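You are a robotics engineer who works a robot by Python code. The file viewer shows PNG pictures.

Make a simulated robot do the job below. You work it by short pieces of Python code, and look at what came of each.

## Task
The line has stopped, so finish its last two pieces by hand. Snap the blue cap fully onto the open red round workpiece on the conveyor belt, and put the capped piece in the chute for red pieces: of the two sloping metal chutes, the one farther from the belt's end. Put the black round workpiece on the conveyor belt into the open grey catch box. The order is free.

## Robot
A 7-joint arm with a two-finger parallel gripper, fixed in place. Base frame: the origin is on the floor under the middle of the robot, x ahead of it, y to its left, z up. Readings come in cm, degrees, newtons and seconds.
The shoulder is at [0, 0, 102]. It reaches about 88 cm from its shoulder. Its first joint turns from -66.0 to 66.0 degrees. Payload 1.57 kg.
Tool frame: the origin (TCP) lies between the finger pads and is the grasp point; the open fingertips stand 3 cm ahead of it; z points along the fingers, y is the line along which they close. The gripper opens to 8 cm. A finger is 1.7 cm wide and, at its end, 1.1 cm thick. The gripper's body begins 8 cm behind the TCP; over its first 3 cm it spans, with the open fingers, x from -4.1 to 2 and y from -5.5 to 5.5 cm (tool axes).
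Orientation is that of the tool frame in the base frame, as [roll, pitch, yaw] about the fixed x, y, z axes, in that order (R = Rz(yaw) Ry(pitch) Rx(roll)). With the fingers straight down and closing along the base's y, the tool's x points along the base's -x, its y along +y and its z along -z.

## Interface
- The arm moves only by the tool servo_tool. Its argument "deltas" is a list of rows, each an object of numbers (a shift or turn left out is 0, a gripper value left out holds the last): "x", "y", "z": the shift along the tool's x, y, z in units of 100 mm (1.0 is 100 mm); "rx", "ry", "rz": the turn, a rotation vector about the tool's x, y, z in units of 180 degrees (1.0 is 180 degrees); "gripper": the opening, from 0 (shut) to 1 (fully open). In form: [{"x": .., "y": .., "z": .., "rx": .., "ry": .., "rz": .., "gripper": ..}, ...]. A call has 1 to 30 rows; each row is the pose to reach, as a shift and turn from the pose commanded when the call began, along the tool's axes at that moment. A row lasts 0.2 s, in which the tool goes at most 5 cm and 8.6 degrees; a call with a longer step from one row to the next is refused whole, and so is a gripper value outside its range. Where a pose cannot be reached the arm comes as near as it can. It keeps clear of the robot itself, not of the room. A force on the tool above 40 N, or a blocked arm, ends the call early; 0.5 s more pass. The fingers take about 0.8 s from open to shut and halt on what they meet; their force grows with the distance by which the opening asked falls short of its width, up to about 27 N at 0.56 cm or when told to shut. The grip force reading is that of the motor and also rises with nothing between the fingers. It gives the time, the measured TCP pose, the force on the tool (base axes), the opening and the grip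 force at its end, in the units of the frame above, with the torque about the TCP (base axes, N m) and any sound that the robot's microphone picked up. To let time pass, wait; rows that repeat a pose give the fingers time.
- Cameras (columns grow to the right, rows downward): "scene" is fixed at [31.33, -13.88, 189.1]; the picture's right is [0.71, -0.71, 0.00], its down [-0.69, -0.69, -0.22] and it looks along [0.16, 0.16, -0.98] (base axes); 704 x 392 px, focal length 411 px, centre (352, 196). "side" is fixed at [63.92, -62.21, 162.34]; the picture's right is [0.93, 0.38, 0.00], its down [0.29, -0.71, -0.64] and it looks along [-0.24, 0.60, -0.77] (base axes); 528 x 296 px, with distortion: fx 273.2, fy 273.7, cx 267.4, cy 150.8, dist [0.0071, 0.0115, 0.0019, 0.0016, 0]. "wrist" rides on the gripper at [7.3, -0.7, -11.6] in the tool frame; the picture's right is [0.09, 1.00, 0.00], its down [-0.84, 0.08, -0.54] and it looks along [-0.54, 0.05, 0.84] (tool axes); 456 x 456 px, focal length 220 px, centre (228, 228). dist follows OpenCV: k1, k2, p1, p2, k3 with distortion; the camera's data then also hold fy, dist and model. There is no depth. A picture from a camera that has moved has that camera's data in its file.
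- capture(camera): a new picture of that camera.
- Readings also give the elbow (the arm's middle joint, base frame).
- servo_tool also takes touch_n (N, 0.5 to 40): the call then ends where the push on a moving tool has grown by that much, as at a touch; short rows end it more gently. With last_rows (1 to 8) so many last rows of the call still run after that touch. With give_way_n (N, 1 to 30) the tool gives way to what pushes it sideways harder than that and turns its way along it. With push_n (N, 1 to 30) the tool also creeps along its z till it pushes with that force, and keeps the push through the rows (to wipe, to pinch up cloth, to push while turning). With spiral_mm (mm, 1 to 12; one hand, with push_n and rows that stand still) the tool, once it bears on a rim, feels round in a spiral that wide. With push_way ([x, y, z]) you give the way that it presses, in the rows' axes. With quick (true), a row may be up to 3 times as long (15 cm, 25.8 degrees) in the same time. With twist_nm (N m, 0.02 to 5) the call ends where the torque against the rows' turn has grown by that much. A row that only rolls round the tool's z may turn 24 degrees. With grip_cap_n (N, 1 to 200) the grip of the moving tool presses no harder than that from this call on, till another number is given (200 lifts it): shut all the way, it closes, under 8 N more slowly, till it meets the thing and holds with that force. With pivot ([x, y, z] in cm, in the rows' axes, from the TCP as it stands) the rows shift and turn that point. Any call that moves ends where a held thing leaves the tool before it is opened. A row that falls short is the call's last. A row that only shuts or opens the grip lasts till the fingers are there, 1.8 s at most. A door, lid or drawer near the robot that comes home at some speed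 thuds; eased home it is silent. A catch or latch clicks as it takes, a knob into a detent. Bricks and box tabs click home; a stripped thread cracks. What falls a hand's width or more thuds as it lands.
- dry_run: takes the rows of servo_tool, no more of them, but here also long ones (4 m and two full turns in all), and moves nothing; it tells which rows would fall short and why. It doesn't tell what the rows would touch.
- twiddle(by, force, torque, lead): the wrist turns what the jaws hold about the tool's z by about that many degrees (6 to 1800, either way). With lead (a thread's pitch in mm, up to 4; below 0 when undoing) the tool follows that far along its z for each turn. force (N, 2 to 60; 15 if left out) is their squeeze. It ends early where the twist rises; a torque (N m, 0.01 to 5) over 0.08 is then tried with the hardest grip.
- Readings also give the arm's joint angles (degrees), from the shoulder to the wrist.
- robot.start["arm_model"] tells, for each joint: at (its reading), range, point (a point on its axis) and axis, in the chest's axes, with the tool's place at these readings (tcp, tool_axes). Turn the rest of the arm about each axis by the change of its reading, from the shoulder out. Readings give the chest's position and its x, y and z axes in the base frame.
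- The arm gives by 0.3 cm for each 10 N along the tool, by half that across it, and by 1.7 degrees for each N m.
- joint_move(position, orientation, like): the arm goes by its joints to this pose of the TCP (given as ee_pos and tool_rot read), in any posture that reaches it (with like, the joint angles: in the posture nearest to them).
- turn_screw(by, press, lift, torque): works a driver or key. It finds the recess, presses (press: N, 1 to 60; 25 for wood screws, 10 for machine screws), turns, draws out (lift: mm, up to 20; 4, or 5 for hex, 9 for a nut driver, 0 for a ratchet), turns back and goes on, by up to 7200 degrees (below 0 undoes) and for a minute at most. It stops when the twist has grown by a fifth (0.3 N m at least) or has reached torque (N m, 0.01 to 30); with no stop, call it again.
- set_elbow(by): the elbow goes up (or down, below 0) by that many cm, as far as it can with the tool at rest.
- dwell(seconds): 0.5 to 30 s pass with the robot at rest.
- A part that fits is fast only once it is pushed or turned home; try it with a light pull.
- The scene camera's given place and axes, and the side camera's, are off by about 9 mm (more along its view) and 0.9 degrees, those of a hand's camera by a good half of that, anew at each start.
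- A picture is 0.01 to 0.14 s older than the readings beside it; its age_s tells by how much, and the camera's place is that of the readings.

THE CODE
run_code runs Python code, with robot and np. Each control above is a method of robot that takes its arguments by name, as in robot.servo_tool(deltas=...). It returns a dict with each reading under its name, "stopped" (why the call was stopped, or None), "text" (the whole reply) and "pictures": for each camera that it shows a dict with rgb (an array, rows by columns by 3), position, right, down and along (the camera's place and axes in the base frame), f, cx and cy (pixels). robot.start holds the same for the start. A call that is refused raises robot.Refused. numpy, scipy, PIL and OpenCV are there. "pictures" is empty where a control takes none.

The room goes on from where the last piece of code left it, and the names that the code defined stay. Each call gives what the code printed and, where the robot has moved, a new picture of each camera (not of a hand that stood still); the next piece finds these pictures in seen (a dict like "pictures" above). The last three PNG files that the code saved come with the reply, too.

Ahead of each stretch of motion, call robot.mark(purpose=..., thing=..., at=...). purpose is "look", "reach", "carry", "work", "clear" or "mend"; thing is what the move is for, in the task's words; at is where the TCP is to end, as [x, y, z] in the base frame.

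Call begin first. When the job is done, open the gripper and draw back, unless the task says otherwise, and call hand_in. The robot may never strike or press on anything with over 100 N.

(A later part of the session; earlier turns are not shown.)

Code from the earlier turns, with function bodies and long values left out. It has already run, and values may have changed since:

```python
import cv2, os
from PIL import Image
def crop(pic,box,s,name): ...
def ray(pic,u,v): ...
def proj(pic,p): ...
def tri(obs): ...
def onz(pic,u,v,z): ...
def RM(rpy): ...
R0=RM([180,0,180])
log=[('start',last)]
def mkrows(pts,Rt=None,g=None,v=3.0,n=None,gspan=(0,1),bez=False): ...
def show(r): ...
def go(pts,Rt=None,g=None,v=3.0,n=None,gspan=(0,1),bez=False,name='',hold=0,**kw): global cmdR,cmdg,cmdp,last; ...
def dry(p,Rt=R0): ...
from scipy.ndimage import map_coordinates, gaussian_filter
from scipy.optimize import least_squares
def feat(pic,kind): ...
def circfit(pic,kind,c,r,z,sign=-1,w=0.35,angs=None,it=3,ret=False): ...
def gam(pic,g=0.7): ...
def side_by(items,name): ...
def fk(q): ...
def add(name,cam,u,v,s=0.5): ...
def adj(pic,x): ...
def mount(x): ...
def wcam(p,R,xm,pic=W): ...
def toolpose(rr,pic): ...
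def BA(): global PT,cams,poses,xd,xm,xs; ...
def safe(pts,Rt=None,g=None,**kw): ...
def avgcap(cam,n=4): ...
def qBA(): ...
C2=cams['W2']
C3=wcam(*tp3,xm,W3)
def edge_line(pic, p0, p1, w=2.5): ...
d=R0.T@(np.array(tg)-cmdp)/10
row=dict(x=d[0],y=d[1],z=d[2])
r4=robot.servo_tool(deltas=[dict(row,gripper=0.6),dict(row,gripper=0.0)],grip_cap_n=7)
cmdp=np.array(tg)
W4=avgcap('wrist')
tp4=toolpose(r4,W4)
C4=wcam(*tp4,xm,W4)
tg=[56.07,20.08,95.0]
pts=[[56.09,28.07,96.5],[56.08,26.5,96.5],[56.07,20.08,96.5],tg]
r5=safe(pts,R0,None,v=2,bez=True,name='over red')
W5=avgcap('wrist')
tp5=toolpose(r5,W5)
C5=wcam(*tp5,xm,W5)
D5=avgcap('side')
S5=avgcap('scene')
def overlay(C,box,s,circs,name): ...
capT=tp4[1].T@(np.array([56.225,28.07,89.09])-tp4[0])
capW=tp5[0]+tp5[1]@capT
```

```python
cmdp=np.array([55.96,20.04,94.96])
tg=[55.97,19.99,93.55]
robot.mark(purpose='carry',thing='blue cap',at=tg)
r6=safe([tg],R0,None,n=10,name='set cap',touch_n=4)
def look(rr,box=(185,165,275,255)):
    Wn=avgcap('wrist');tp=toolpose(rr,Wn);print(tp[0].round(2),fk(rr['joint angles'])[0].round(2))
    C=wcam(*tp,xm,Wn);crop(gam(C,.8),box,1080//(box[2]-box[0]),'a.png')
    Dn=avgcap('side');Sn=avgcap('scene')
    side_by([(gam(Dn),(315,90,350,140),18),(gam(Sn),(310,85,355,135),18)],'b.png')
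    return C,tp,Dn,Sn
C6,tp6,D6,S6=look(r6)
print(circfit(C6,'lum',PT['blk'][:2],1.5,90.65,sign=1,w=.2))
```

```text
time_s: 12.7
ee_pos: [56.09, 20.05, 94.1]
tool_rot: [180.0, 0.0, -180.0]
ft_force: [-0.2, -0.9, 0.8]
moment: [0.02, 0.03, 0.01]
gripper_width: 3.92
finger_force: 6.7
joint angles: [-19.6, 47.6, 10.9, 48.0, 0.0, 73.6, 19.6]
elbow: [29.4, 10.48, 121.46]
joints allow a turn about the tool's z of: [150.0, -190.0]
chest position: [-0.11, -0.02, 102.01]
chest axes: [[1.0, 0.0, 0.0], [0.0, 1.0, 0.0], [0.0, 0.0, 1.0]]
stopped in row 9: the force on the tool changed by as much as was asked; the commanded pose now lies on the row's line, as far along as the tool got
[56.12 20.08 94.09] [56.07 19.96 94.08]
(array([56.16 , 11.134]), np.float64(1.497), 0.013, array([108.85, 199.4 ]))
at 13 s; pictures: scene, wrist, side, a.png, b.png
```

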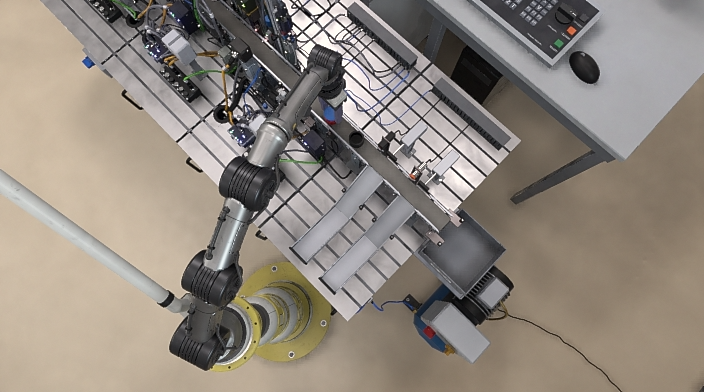

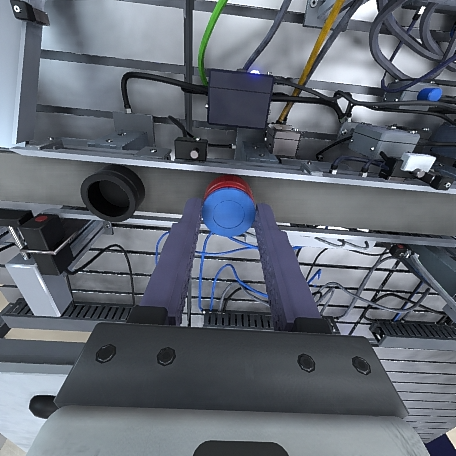

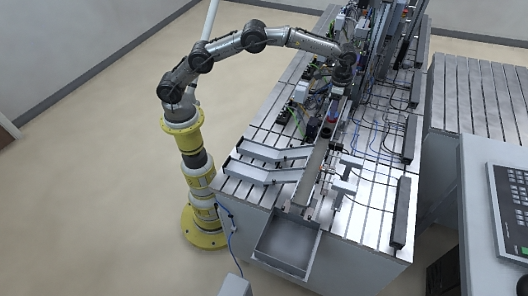

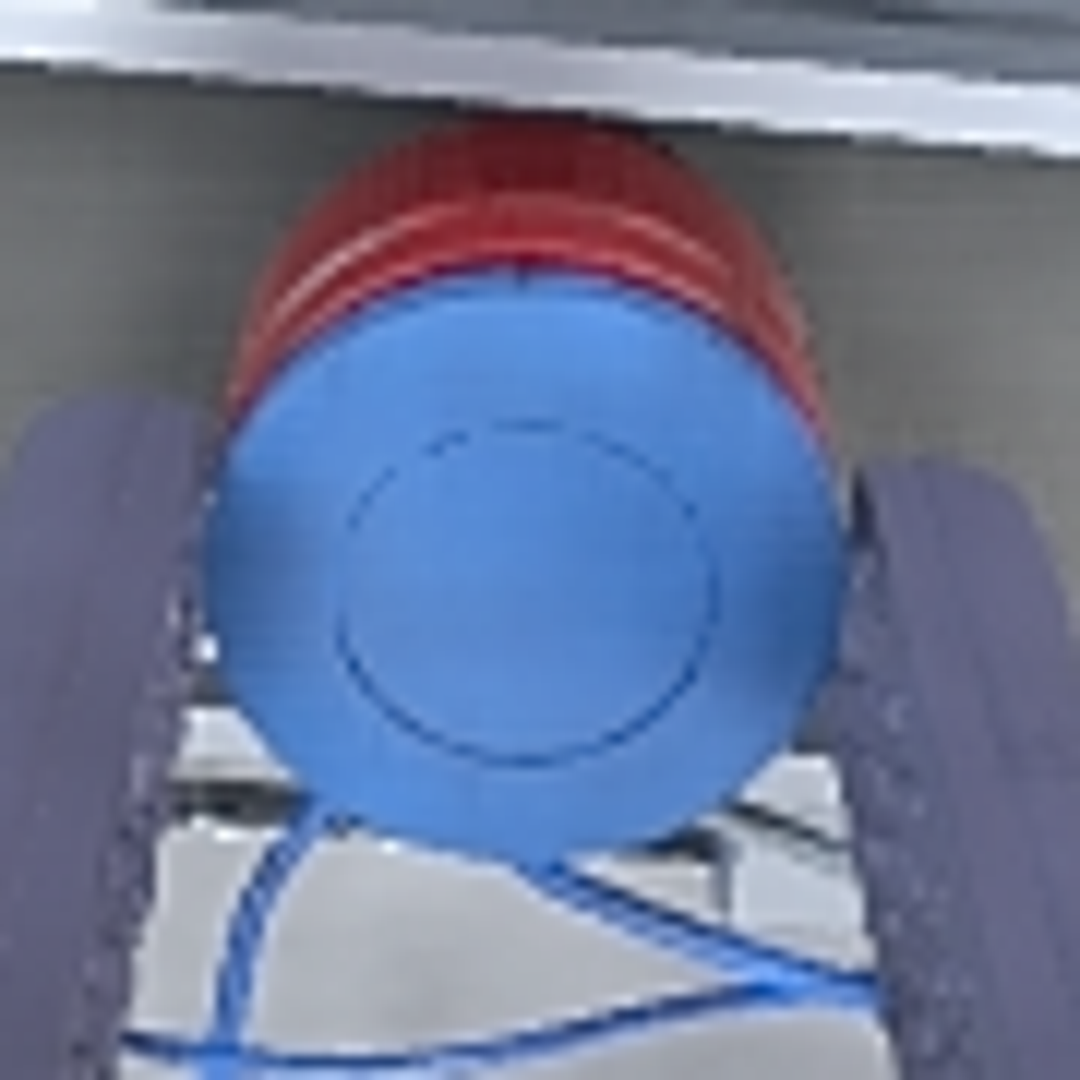

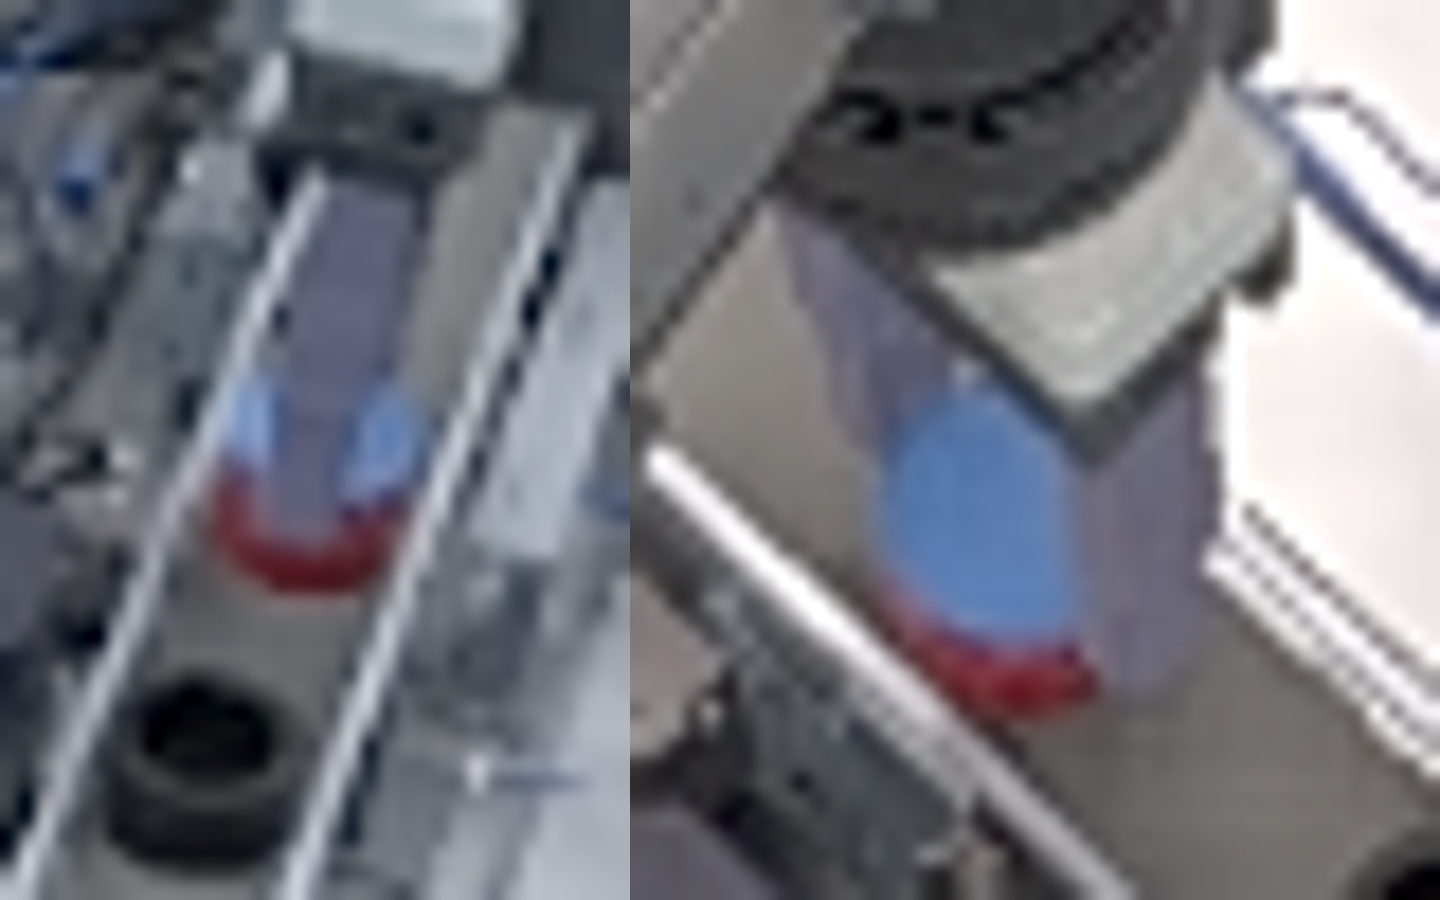

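```python
def ridgefit(C,kind,c,rad,z,angs,sign=1,w=.15,fixr=None):
    F=feat(C,kind);c=np.array(c,float)
    for _ in range(3):
        E=[]
        for a in np.radians(angs):
            rr=np.linspace(rad-w,rad+w,41);uv=proj(C,np.c_[c[0]+rr*np.cos(a),c[1]+rr*np.sin(a),np.full(41,z)])
            val=sign*map_coordinates(F,[uv[:,1]-.5,uv[:,0]-.5],order=3);val=val-np.linspace(val[0],val[-1],41)
            if val.max()<5: continue
            g=np.clip(val-.5*val.max(),0,None);re=(g*rr).sum()/g.sum();E.append([c[0]+re*np.cos(a),c[1]+re*np.sin(a)])
        E=np.array(E)
        s=least_squares(lambda q:np.linalg.norm(E-q[:2],axis=1)-(fixr or q[2]),[*c,rad],loss='cauchy',f_scale=.03);c=s.x[:2];rad=fixr or s.x[2]
    return c.round(3),round(rad,3),round(np.median(abs(s.fun)),3),len(E)
print('ring W2',ridgefit(C2,'lum',[56.13,28.02],1.2,89.1,np.arange(0,360,4),-1))
print('ring W4',ridgefit(C4,'lum',[56.22,28.07],1.2,89.09,np.arange(0,360,4),-1))
for C,tp in((C5,tp5),(C6,tp6)):
    cw=tp[0]+tp[1]@capT;print('capW',cw.round(3),'ring',ridgefit(C,'lum',cw[:2],1.2,cw[2],np.arange(0,360,4),-1))
    print(' groove',ridgefit(C,'lum',[56.15,20.05],1.97,90.0,np.arange(125,236,3),1,fixr=1.97))
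    print(' rim',ridgefit(C,'lum',[56.15,20.05],1.97,90.62,np.arange(125,236,3),1,w=.12,fixr=1.97))
for C,zt in((C2,90.71),(C4,90.57)):
    a=circfit(C,'lum',PT['red'][:2],1.5,zt,sign=1,w=.2);print(a)
    for h in (2.1,2.2,2.3,2.4,2.5):
        o_,uv=circfit(C,'G',a[0],2.0,zt-h,sign=1,w=.3,angs=np.arange(80,150,4),it=1,ret=True)
        E=np.array([onz(C,u,v,zt-h)[:2] for u,v in uv]);print(h,np.linalg.norm(E-a[0],axis=1).mean().round(3))
crop(gam(C4,.7),(70,170,160,250),12,'a.png')
```

```text
ring W2 (array([56.148, 28.02 ]), np.float64(1.172), np.float64(0.008), 80)
ring W4 (array([56.244, 28.077]), np.float64(1.172), np.float64(0.007), 75)
capW [56.094 20.077 92.237] ring (array([56.112, 20.083]), np.float64(1.171), np.float64(0.008), 76)
 groove (array([56.085, 20.016]), 1.97, np.float64(0.006), 34)
 rim (array([56.138, 20.025]), 1.97, np.float64(0.008), 36)
capW [56.25  20.109 91.372] ring (array([56.268, 20.115]), np.float64(1.171), np.float64(0.007), 77)
 groove (array([56.186, 20.106]), 1.97, np.float64(0.005), 34)
 rim (array([56.224, 20.12 ]), 1.97, np.float64(0.009), 33)
(array([56.113, 20.036]), np.float64(1.5), 0.011, array([125.08, 199.27]))
2.1 1.997
2.2 1.956
2.3 1.912
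2.4 1.872
2.5 1.831
(array([56.273, 20.03 ]), np.float64(1.499), 0.009, array([108.57, 216.67]))
2.1 2.029
2.2 1.979
2.3 1.926
2.4 1.88
2.5 1.834
at 13 s; pictures: a.png
```

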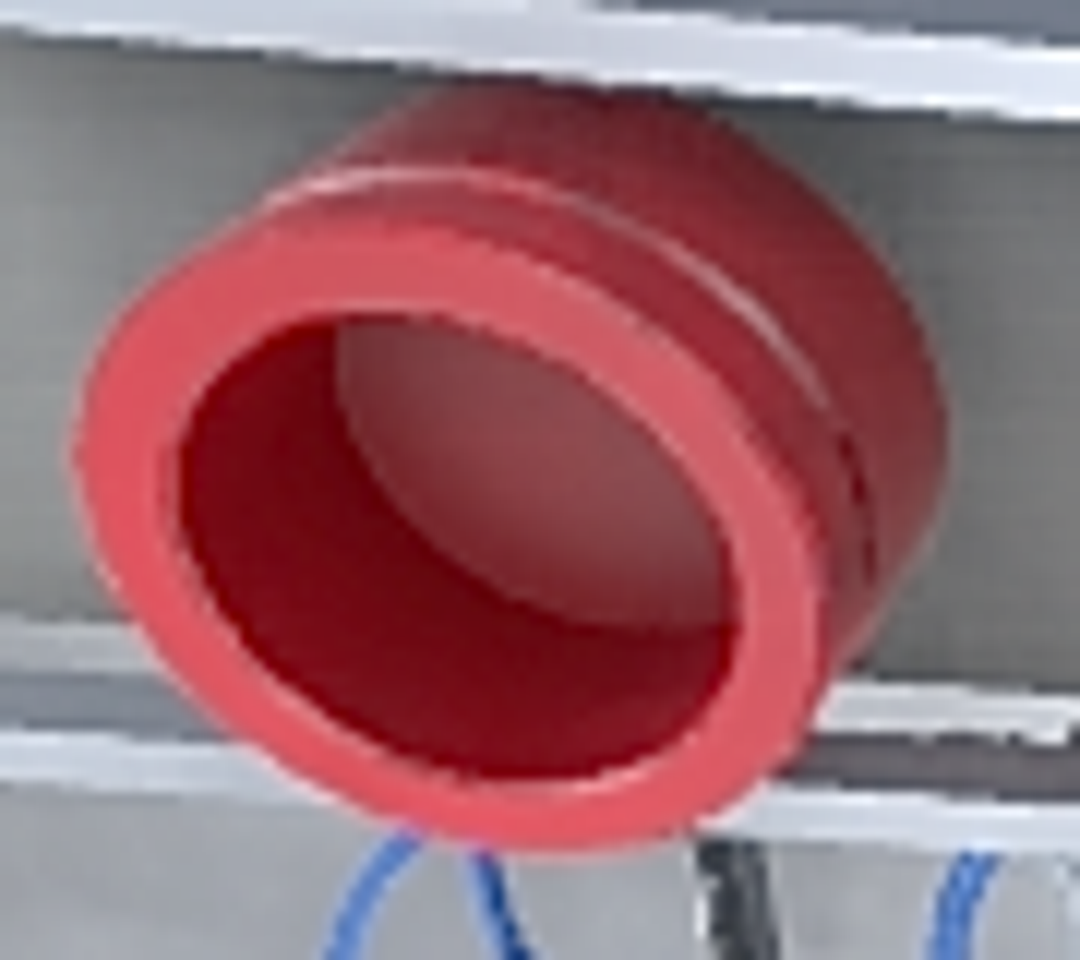

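```python
def rel(lst,**kw):
    rows=[]
    for e in lst:
        d=R0.T@np.array(e[:3],float)/10;row=dict(x=float(d[0]),y=float(d[1]),z=float(d[2]))
        if len(e)>3: row['gripper']=e[3]
        rows.append(row)
    rr=robot.servo_tool(deltas=rows,**kw);print(rr['text']);log.append(('rel',rr));return rr
robot.mark(purpose='work',thing='blue cap',at=[55.98,20.05,93.7])
r7=rel([(-.1,0,.03),(-.1,0,0),(-.1,0,-.08),(-.1,0,-.16),(-.1,0,-.24),(-.1,0,-.32),(-.1,0,-.4),(-.1,0,-.48),(-.1,0,-.56)],touch_n=7)
C7,tp7,D7,S7=look(r7)
def meas(C,tp):
    cw=tp[0]+tp[1]@capT;print('capW',cw.round(3),'ring',ridgefit(C,'lum',cw[:2],1.2,cw[2],np.arange(0,360,4),-1))
    print(' groove',ridgefit(C,'lum',[56.15,20.05],1.97,90.0,np.arange(125,236,3),1,fixr=1.97))
    print(' blk',circfit(C,'lum',PT['blk'][:2],1.5,90.65,sign=1,w=.2))
meas(C7,tp7)
```

```text
time_s: 15.4
ee_pos: [55.97, 19.98, 94.19]
tool_rot: [-180.0, 0.2, 179.9]
ft_force: [-0.7, 0.5, 2.0]
moment: [-0.02, -0.01, 0.0]
gripper_width: 3.92
finger_force: 6.1
joint angles: [-19.7, 47.1, 11.2, 48.5, -0.2, 73.1, 19.9]
elbow: [28.76, 10.39, 121.87]
joints allow a turn about the tool's z of: [150.0, -190.0]
chest position: [-0.11, -0.02, 102.01]
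chest axes: [[1.0, 0.0, 0.0], [0.0, 1.0, 0.0], [0.0, 0.0, 1.0]]
stopped in row 9: the force on the tool changed by as much as was asked; the commanded pose now lies on the row's line, as far along as the tool got
[55.97 19.98 94.09] [55.98 19.96 94.11]
capW [56.119 20.007 91.378] ring (array([56.138, 20.013]), np.float64(1.172), np.float64(0.008), 75)
 groove (array([56.122, 19.966]), 1.97, np.float64(0.005), 34)
 blk (array([56.126, 11.019]), np.float64(1.497), 0.013, array([109.06, 200.6 ]))
at 15 s; pictures: scene, wrist, side, a.png, b.png
```

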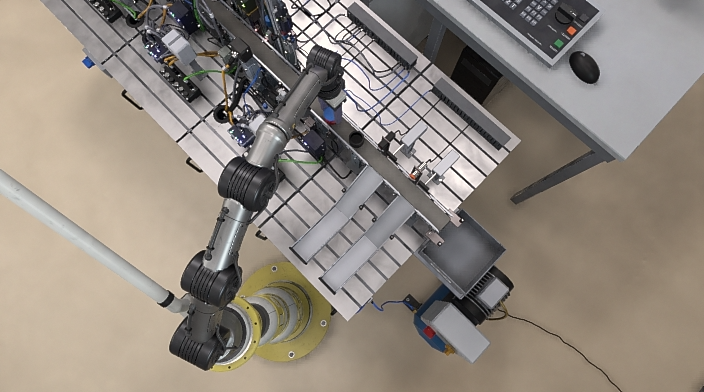

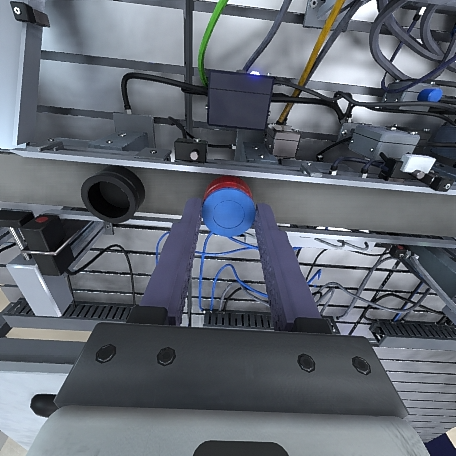

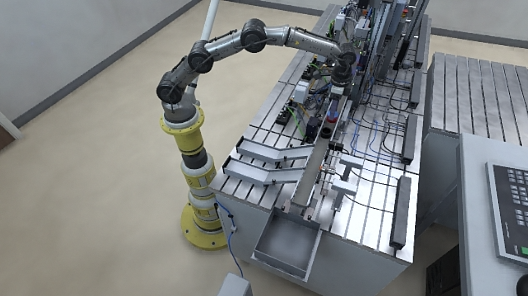

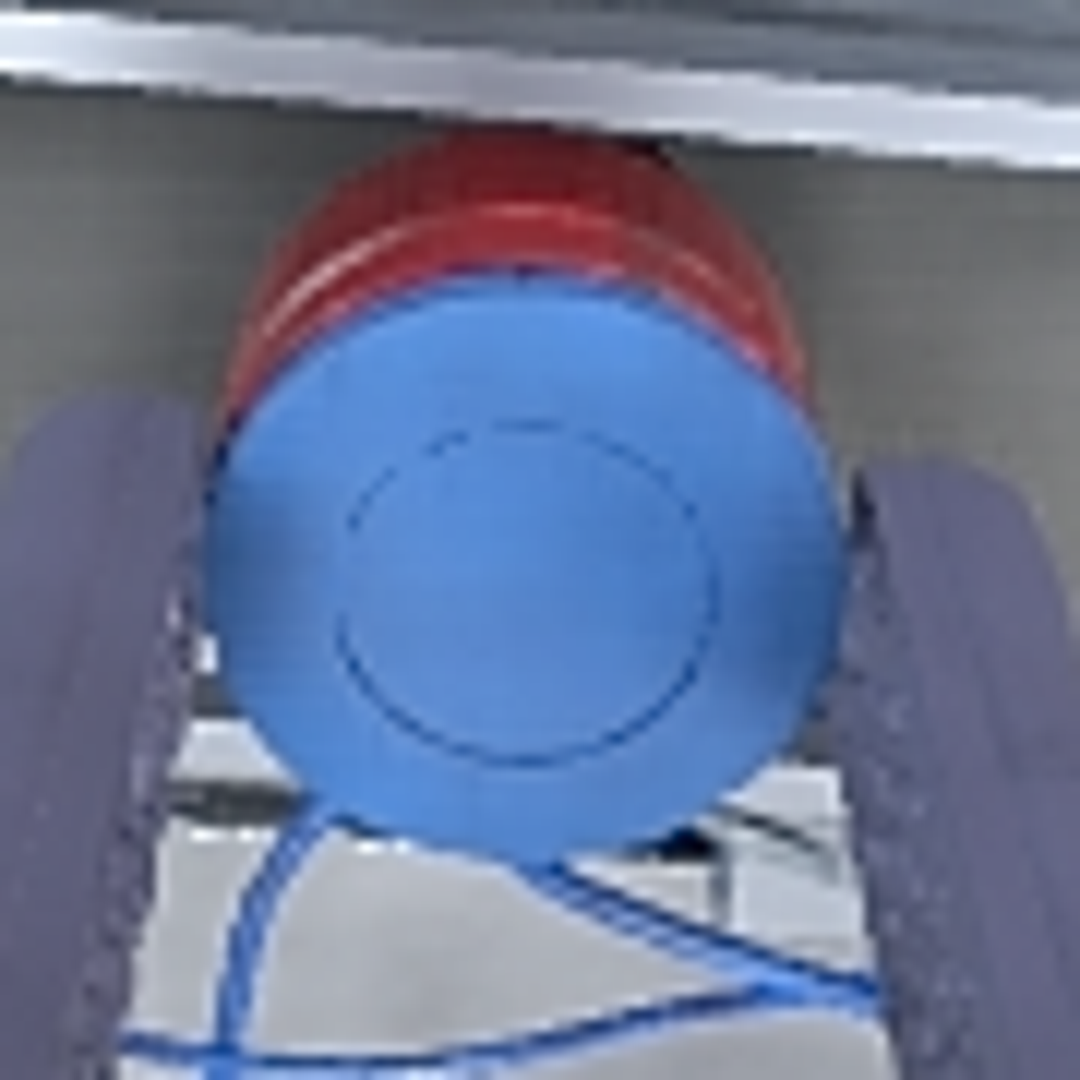

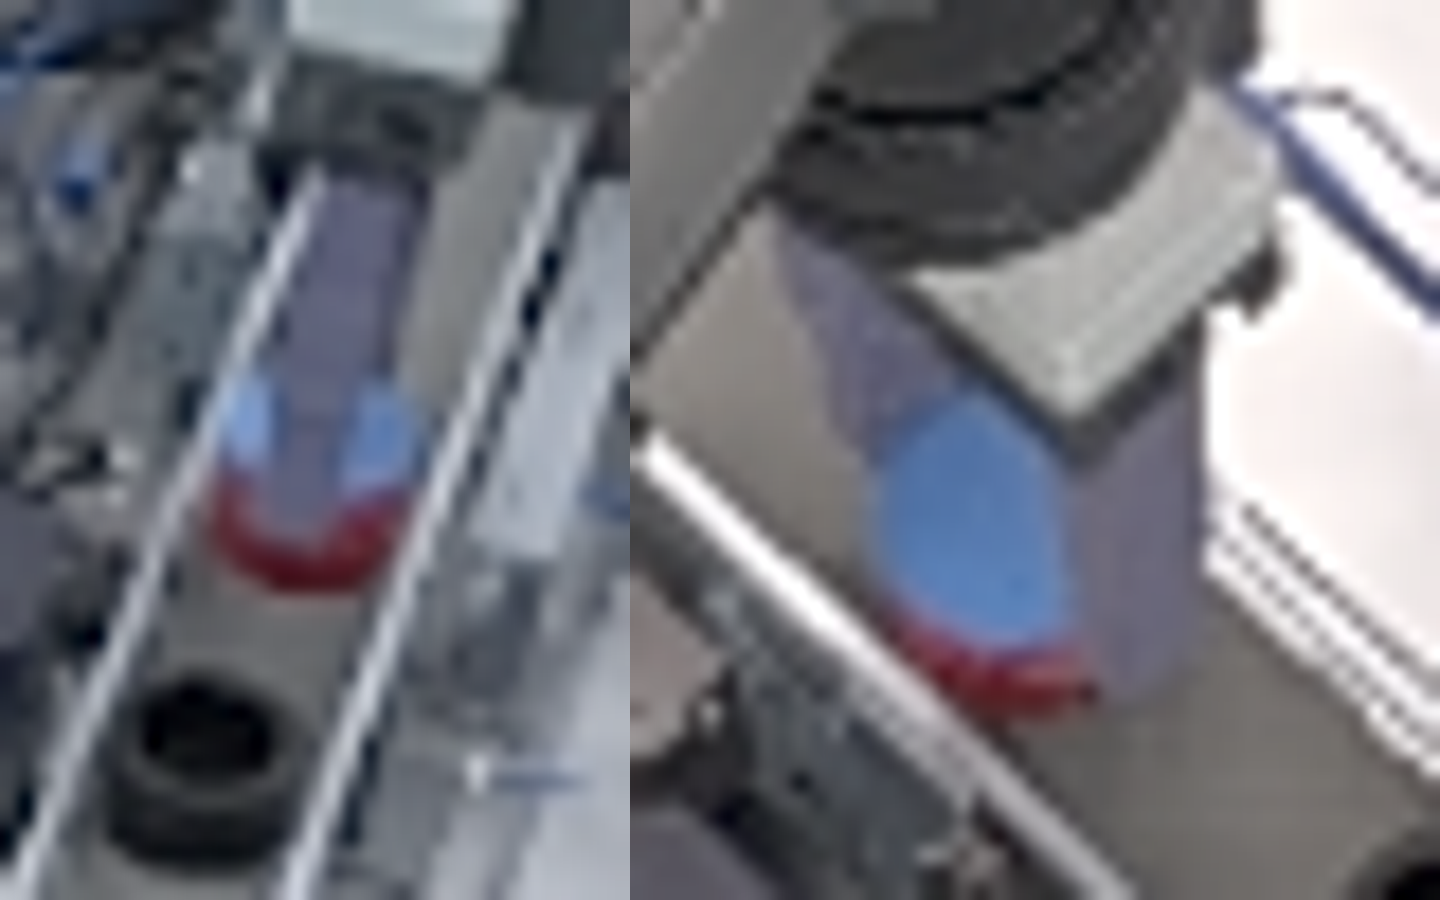

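```python
robot.mark(purpose='work',thing='blue cap',at=[56.03,19.98,95.35])
r8=rel([(0,0,0.03,.56),(0,0,.3,.58),(0.03,0,.9,.58),(0.06,0,1.3,.58)])
C8,tp8,D8,S8=look(r8)
def meas2(C,zs=(91.0,91.2,91.4)):
    b=circfit(C,'lum',PT['blk'][:2],1.5,90.65,sign=1,w=.2);print(' blk',b)
    print(' groove',ridgefit(C,'lum',[56.15,20.05],1.97,90.0,np.arange(125,236,3),1,fixr=1.97))
    for z in zs: print(z,'ring',ridgefit(C,'lum',[56.14+(91.38-z)*.5,20.0],1.2,z,np.arange(0,360,4),-1,w=.2))
meas2(C8)
```

```text
time_s: 16.6
ee_pos: [56.19, 19.91, 95.36]
tool_rot: [-180.0, 0.2, 179.9]
ft_force: [1.1, -0.1, 0.8]
moment: [0.02, -0.01, 0.01]
gripper_width: 4.52
finger_force: 0.1
joint angles: [-19.6, 47.3, 10.1, 47.3, -0.2, 75.2, 19.7]
elbow: [28.89, 10.31, 122.28]
joints allow a turn about the tool's z of: [150.0, -190.0]
chest position: [-0.11, -0.02, 102.01]
chest axes: [[1.0, 0.0, 0.0], [0.0, 1.0, 0.0], [0.0, 0.0, 1.0]]
[56.17 19.91 95.39] [56.12 19.9  95.39]
 blk (array([56.138, 11.065]), np.float64(1.49), 0.014, array([117.51, 191.55]))
 groove (array([56.139, 19.969]), 1.97, np.float64(0.007), 32)
91.0 ring (array([56.26, 20.02]), np.float64(1.181), np.float64(0.01), 79)
91.2 ring (array([56.161, 20.009]), np.float64(1.166), np.float64(0.01), 79)
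91.4 ring (array([56.062, 19.999]), np.float64(1.151), np.float64(0.01), 79)
at 17 s; pictures: scene, wrist, side, a.png, b.png
```

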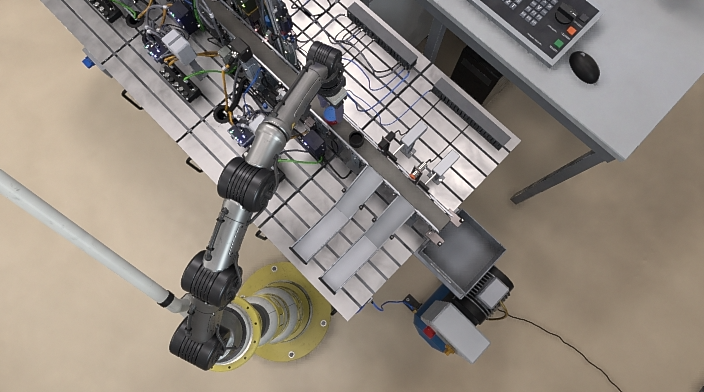

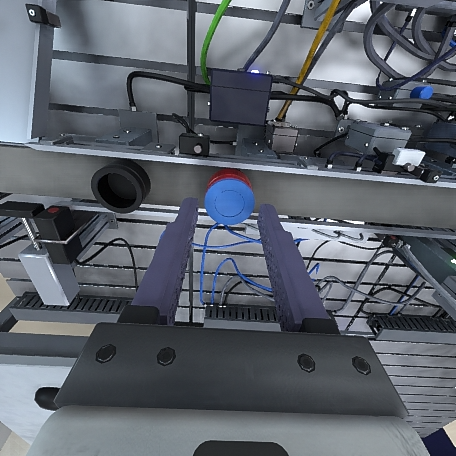

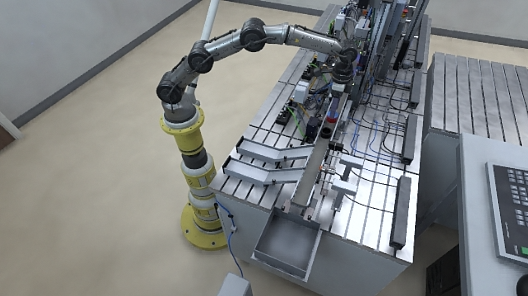

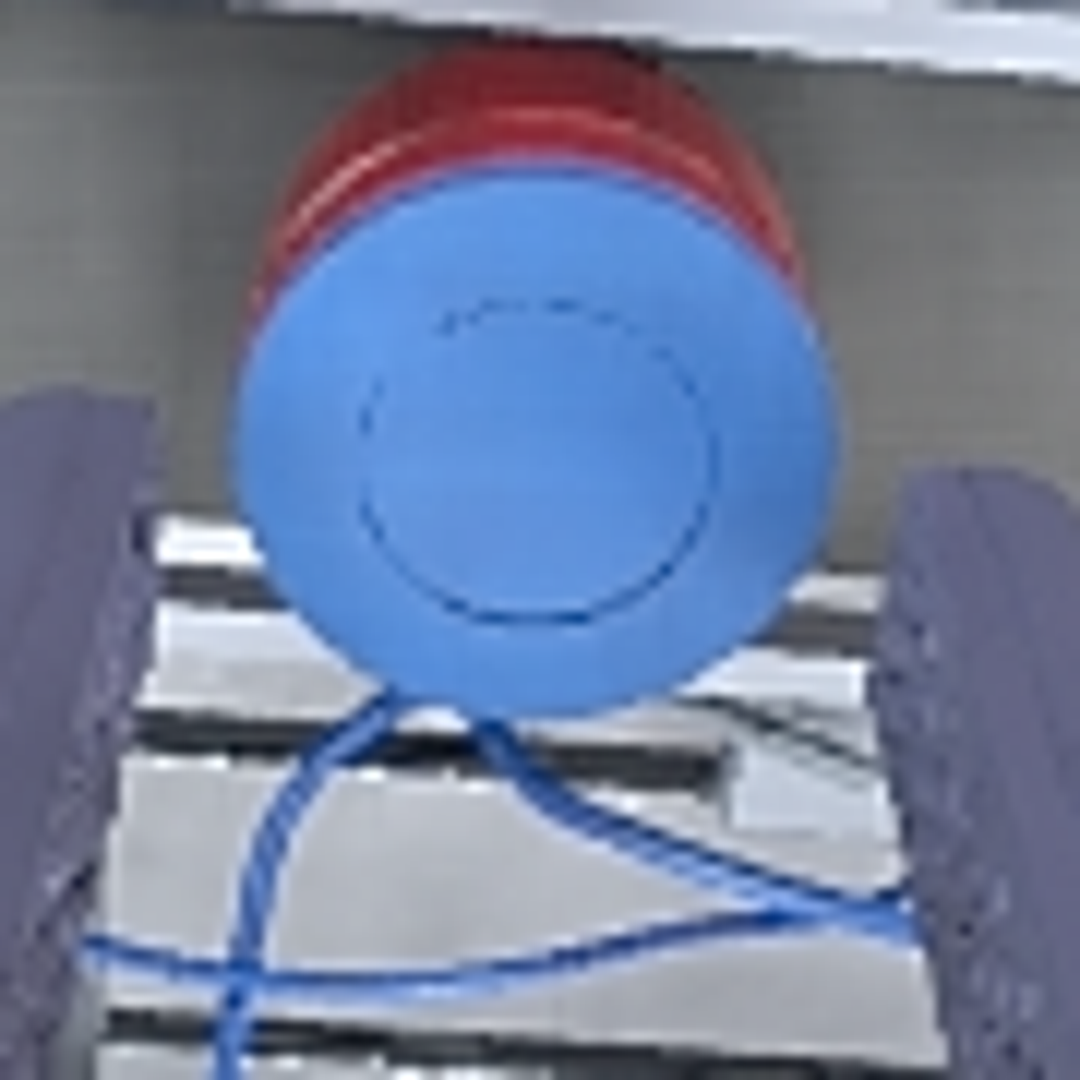

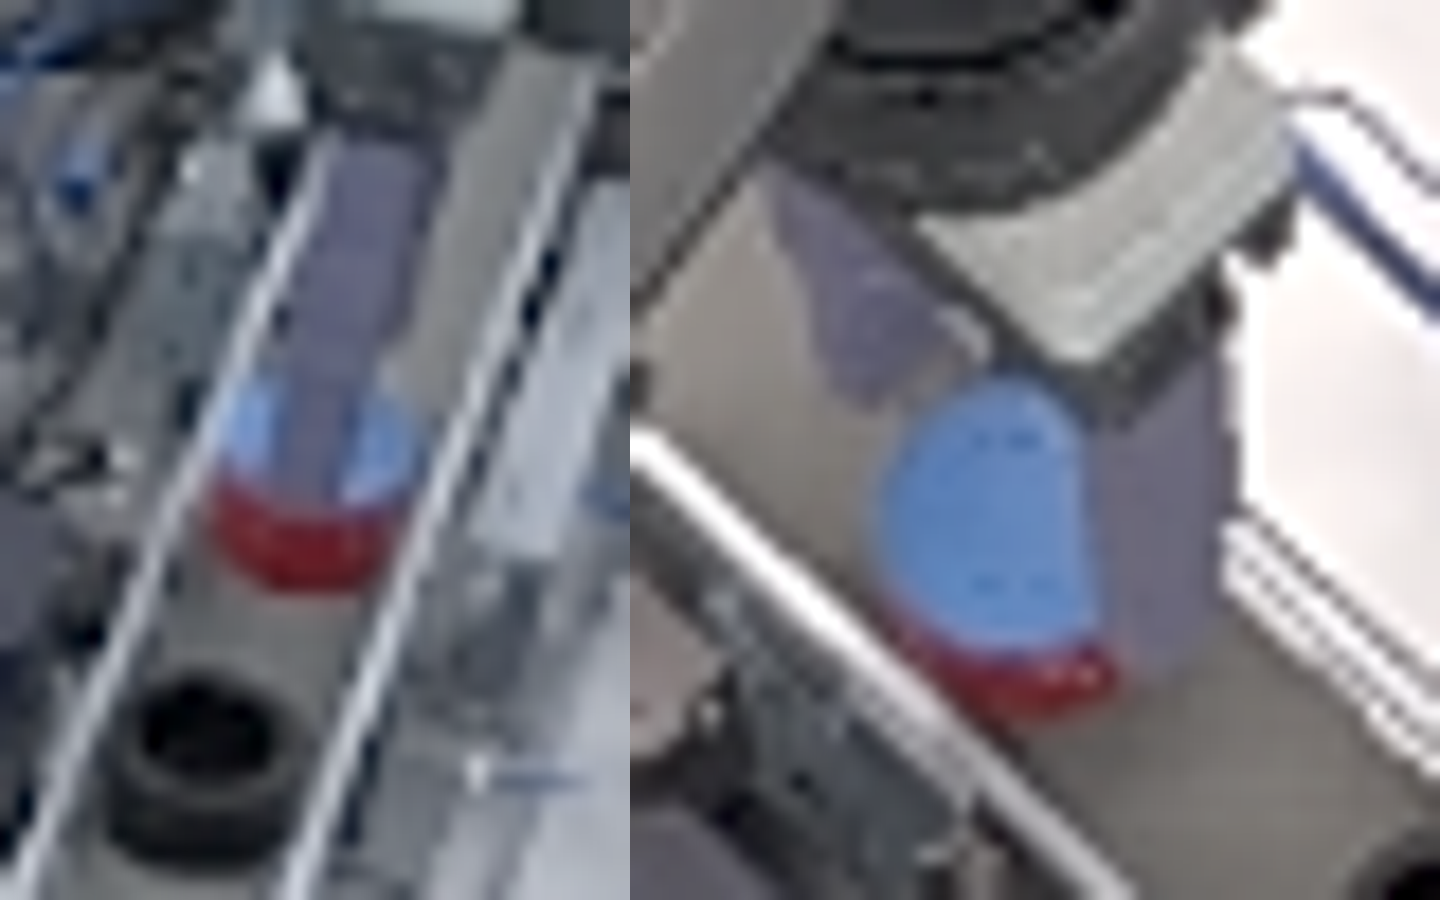

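```python
robot.mark(purpose='work',thing='blue cap',at=[56.08,19.98,94.3])
r9=rel([(-.03,.02,0,.42),(-.06,.05,-.1,.27),(-.06,.06,-.3,.22),(-.06,.06,-.55,.22),(-.06,.06,-.75,.22),(-.06,.06,-.9,.22),(-.06,.06,-1.05,.22),(-.06,.06,-1.2,.22),(-.06,.06,-1.35,.22),(-.06,.06,-1.5,.22)],touch_n=3.5,grip_cap_n=200)
C9,tp9,D9,S9=look(r9)
if r9['stopped']:
    r10=rel([(0,0,0)]*8,push_n=28)
    C10,tp10,D10,S10=look(r10)
    side_by([(gam(C9,.8),(195,165,265,245),10),(gam(C10,.8),(195,165,265,245),10)],'a.png')
```

```text
time_s: 18.7
ee_pos: [55.95, 19.96, 94.53]
tool_rot: [-180.0, 0.2, 179.9]
ft_force: [0.4, -1.1, 0.2]
moment: [-0.01, -0.04, 0.0]
gripper_width: 1.78
finger_force: 0.0
joint angles: [-19.7, 47.2, 10.8, 48.1, -0.2, 73.8, 19.8]
elbow: [28.99, 10.43, 122.07]
joints allow a turn about the tool's z of: [150.0, -190.0]
chest position: [-0.11, -0.02, 102.01]
chest axes: [[1.0, 0.0, 0.0], [0.0, 1.0, 0.0], [0.0, 0.0, 1.0]]
heard: snap
stopped in row 8: the force on the tool changed by as much as was asked; the commanded pose now lies on the row's line, as far along as the tool got
[55.99 19.99 94.52] [56.03 19.98 94.53]
time_s: 20.4
ee_pos: [56.04, 20.03, 94.55]
tool_rot: [179.9, 0.6, 179.9]
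ft_force: [-5.6, -2.8, 27.7]
mean force: [-4.59, -2.19, 20.14]
moment: [-0.13, 0.24, 0.01]
gripper_width: 1.78
finger_force: 0.1
joint angles: [-19.7, 47.2, 11.0, 48.1, -0.1, 73.2, 19.8]
elbow: [28.73, 10.36, 121.82]
joints allow a turn about the tool's z of: [150.0, -190.0]
chest position: [-0.16, -0.04, 102.01]
chest axes: [[1.0, 0.0, 0.0005], [0.0, 1.0, 0.0002], [-0.0005, -0.0002, 1.0]]
[56.1  20.04 94.53] [56.16 20.07 94.37]
at 20 s; pictures: scene, wrist, side, b.png, a.png
```

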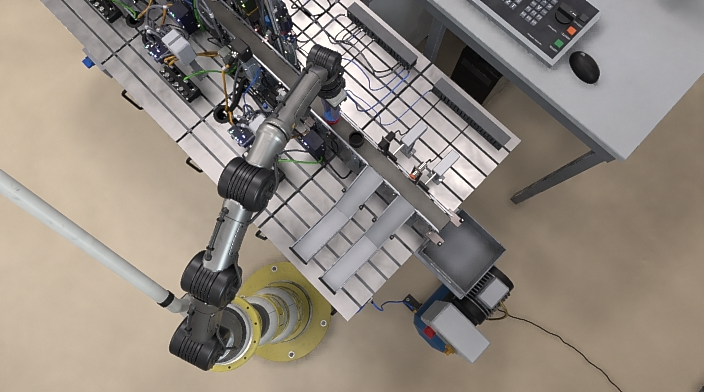

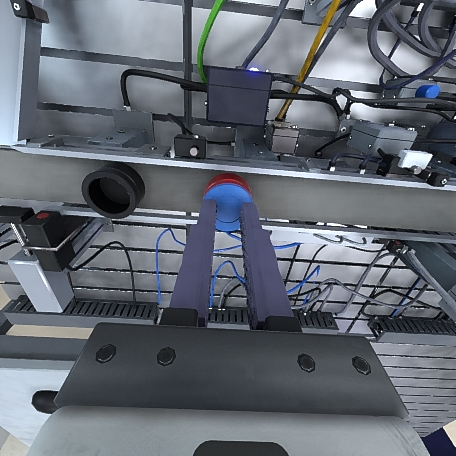

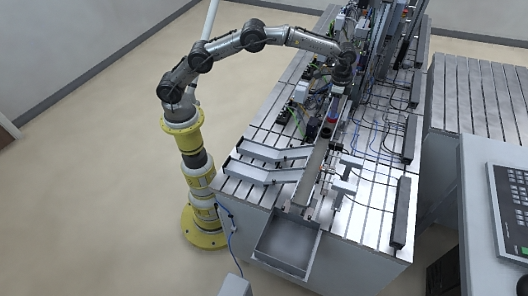

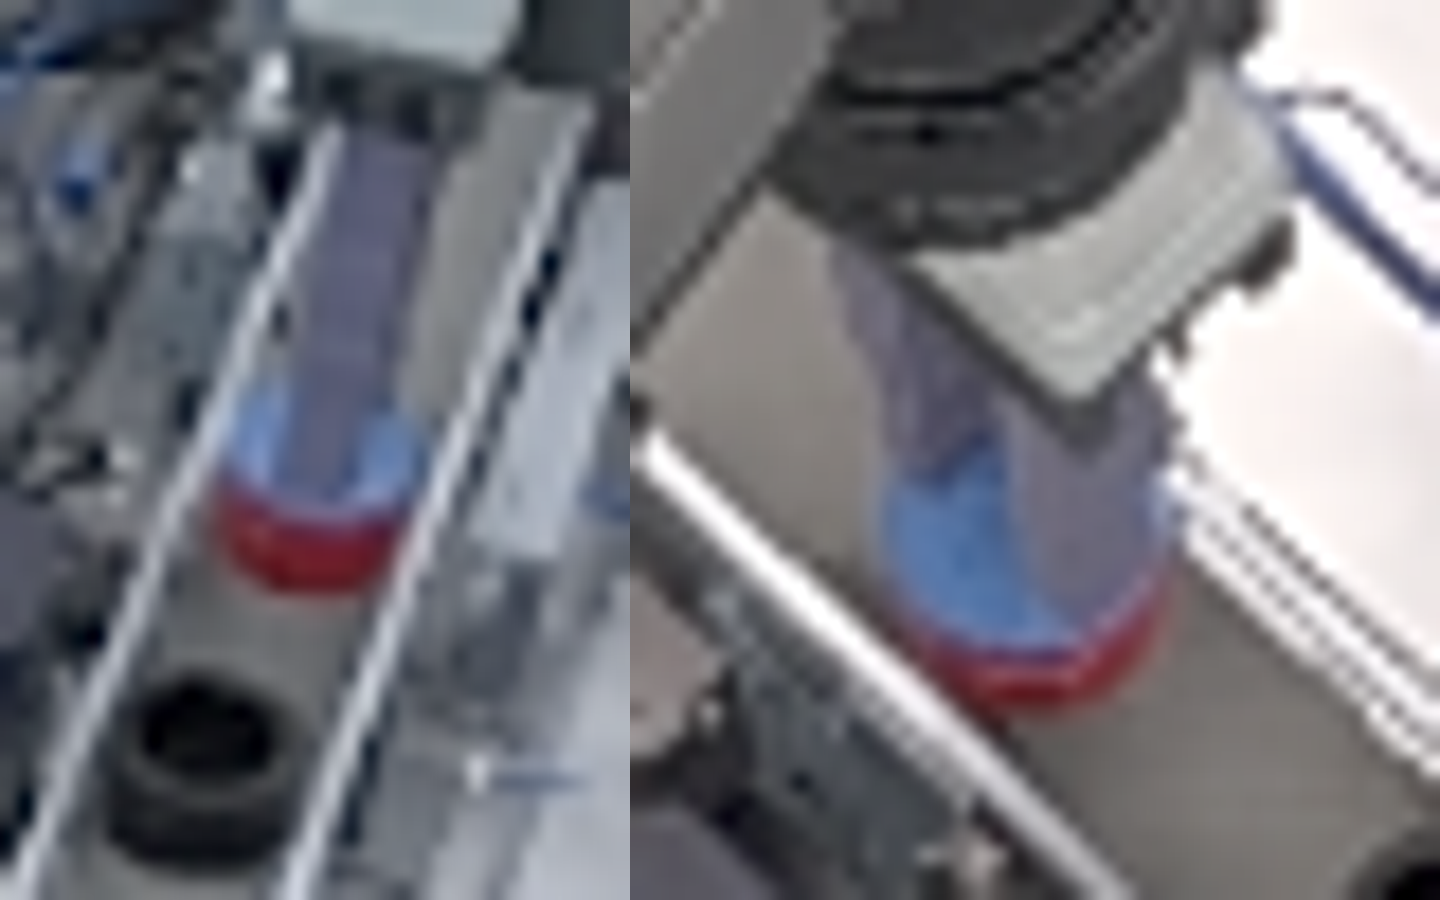

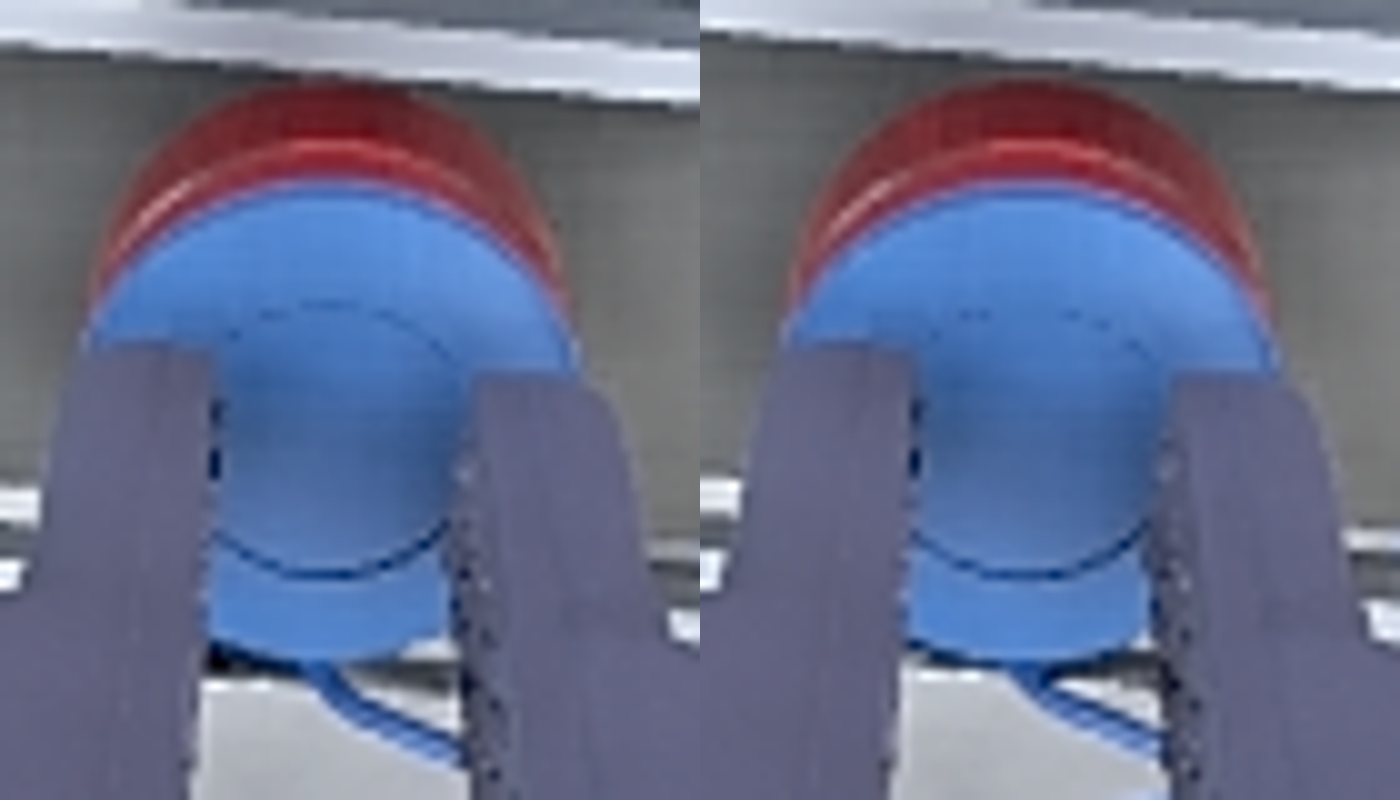

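```python
robot.mark(purpose='reach',thing='capped red piece',at=[56.1,20.0,95.2])
r11=rel([(0,0,.6,.22),(0,0,1.3,.22),(0.03,0,1.55,.24),(0.06,0,1.6,.45),(0.08,0,1.5,.63)])
C11,tp11,D11,S11=look(r11)
meas2(C11,(91.0,91.1,91.2))
print(circfit(C11,'B',[56.15,20.0],2,91.1,w=.2))
for C,c,z0 in ((C3,(56.15,28.07),89.0),(C4,(56.24,28.07),89.07),(C5,(56.11,20.08),92.22)):
    zs=np.arange(z0+.3,z0-1.0,-.1);acc=[]
    for ang in np.radians(np.arange(140,221,4)):
        uv=proj(C,np.c_[np.full(len(zs),c[0]+2*np.cos(ang)),np.full(len(zs),c[1]+2*np.sin(ang)),zs])
        acc.append([map_coordinates(feat(C,k),[uv[:,1]-.5,uv[:,0]-.5],order=1) for k in('lum','blue')])
    print(np.c_[(zs-z0).round(1),np.mean(acc,0).T.round()].tolist())
```

```text
time_s: 21.9
ee_pos: [56.19, 20.17, 93.91]
tool_rot: [-179.8, 0.1, 179.9]
ft_force: [0.4, 0.2, 1.1]
moment: [0.02, 0.0, 0.0]
gripper_width: 5.09
finger_force: 0.0
joint angles: [-19.7, 47.6, 11.0, 48.0, -0.2, 73.2, 19.8]
elbow: [29.14, 10.55, 121.64]
joints allow a turn about the tool's z of: [150.0, -190.0]
chest position: [-0.11, -0.02, 102.01]
chest axes: [[1.0, 0.0, 0.0], [0.0, 1.0, 0.0], [0.0, 0.0, 1.0]]
[56.17 20.09 93.93] [56.17 20.03 94.  ]
 blk (array([56.123, 11.12 ]), np.float64(1.495), 0.014, array([107.54, 199.23]))
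 groove (array([56.257, 20.11 ]), 1.97, np.float64(0.004), 34)
91.0 ring (array([56.328, 20.121]), np.float64(1.176), np.float64(0.009), 81)
91.1 ring (array([56.273, 20.116]), np.float64(1.167), np.float64(0.009), 81)
91.2 ring (array([56.219, 20.111]), np.float64(1.159), np.float64(0.009), 81)
(array([56.211, 20.112]), np.float64(2.009), 0.03, array([228.7 , 212.89]))
[[0.3, 124.0, 134.0], [0.2, 126.0, 124.0], [0.1, 109.0, 110.0], [0.0, 74.0, 92.0], [-0.1, 46.0, 73.0], [-0.2, 36.0, 55.0], [-0.3, 38.0, 39.0], [-0.4, 42.0, 27.0], [-0.5, 46.0, 19.0], [-0.6, 55.0, 15.0], [-0.7, 74.0, 13.0], [-0.8, 92.0, 14.0], [-0.9, 100.0, 15.0]]
[[0.3, 119.0, 131.0], [0.2, 122.0, 125.0], [0.1, 117.0, 114.0], [0.0, 92.0, 99.0], [-0.1, 56.0, 82.0], [-0.2, 39.0, 64.0], [-0.3, 40.0, 47.0], [-0.4, 45.0, 33.0], [-0.5, 48.0, 23.0], [-0.6, 54.0, 17.0], [-0.7, 70.0, 15.0], [-0.8, 84.0, 14.0], [-0.9, 90.0, 16.0]]
[[0.3, 116.0, 137.0], [0.2, 117.0, 135.0], [0.1, 115.0, 130.0], [0.0, 106.0, 121.0], [-0.1, 96.0, 106.0], [-0.2, 94.0, 84.0], [-0.3, 87.0, 55.0], [-0.4, 68.0, 23.0], [-0.5, 48.0, -8.0], [-0.6, 38.0, -35.0], [-0.7, 35.0, -53.0], [-0.8, 36.0, -65.0], [-0.9, 37.0, -72.0]]
at 22 s; pictures: scene, wrist, side, a.png, b.png
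```

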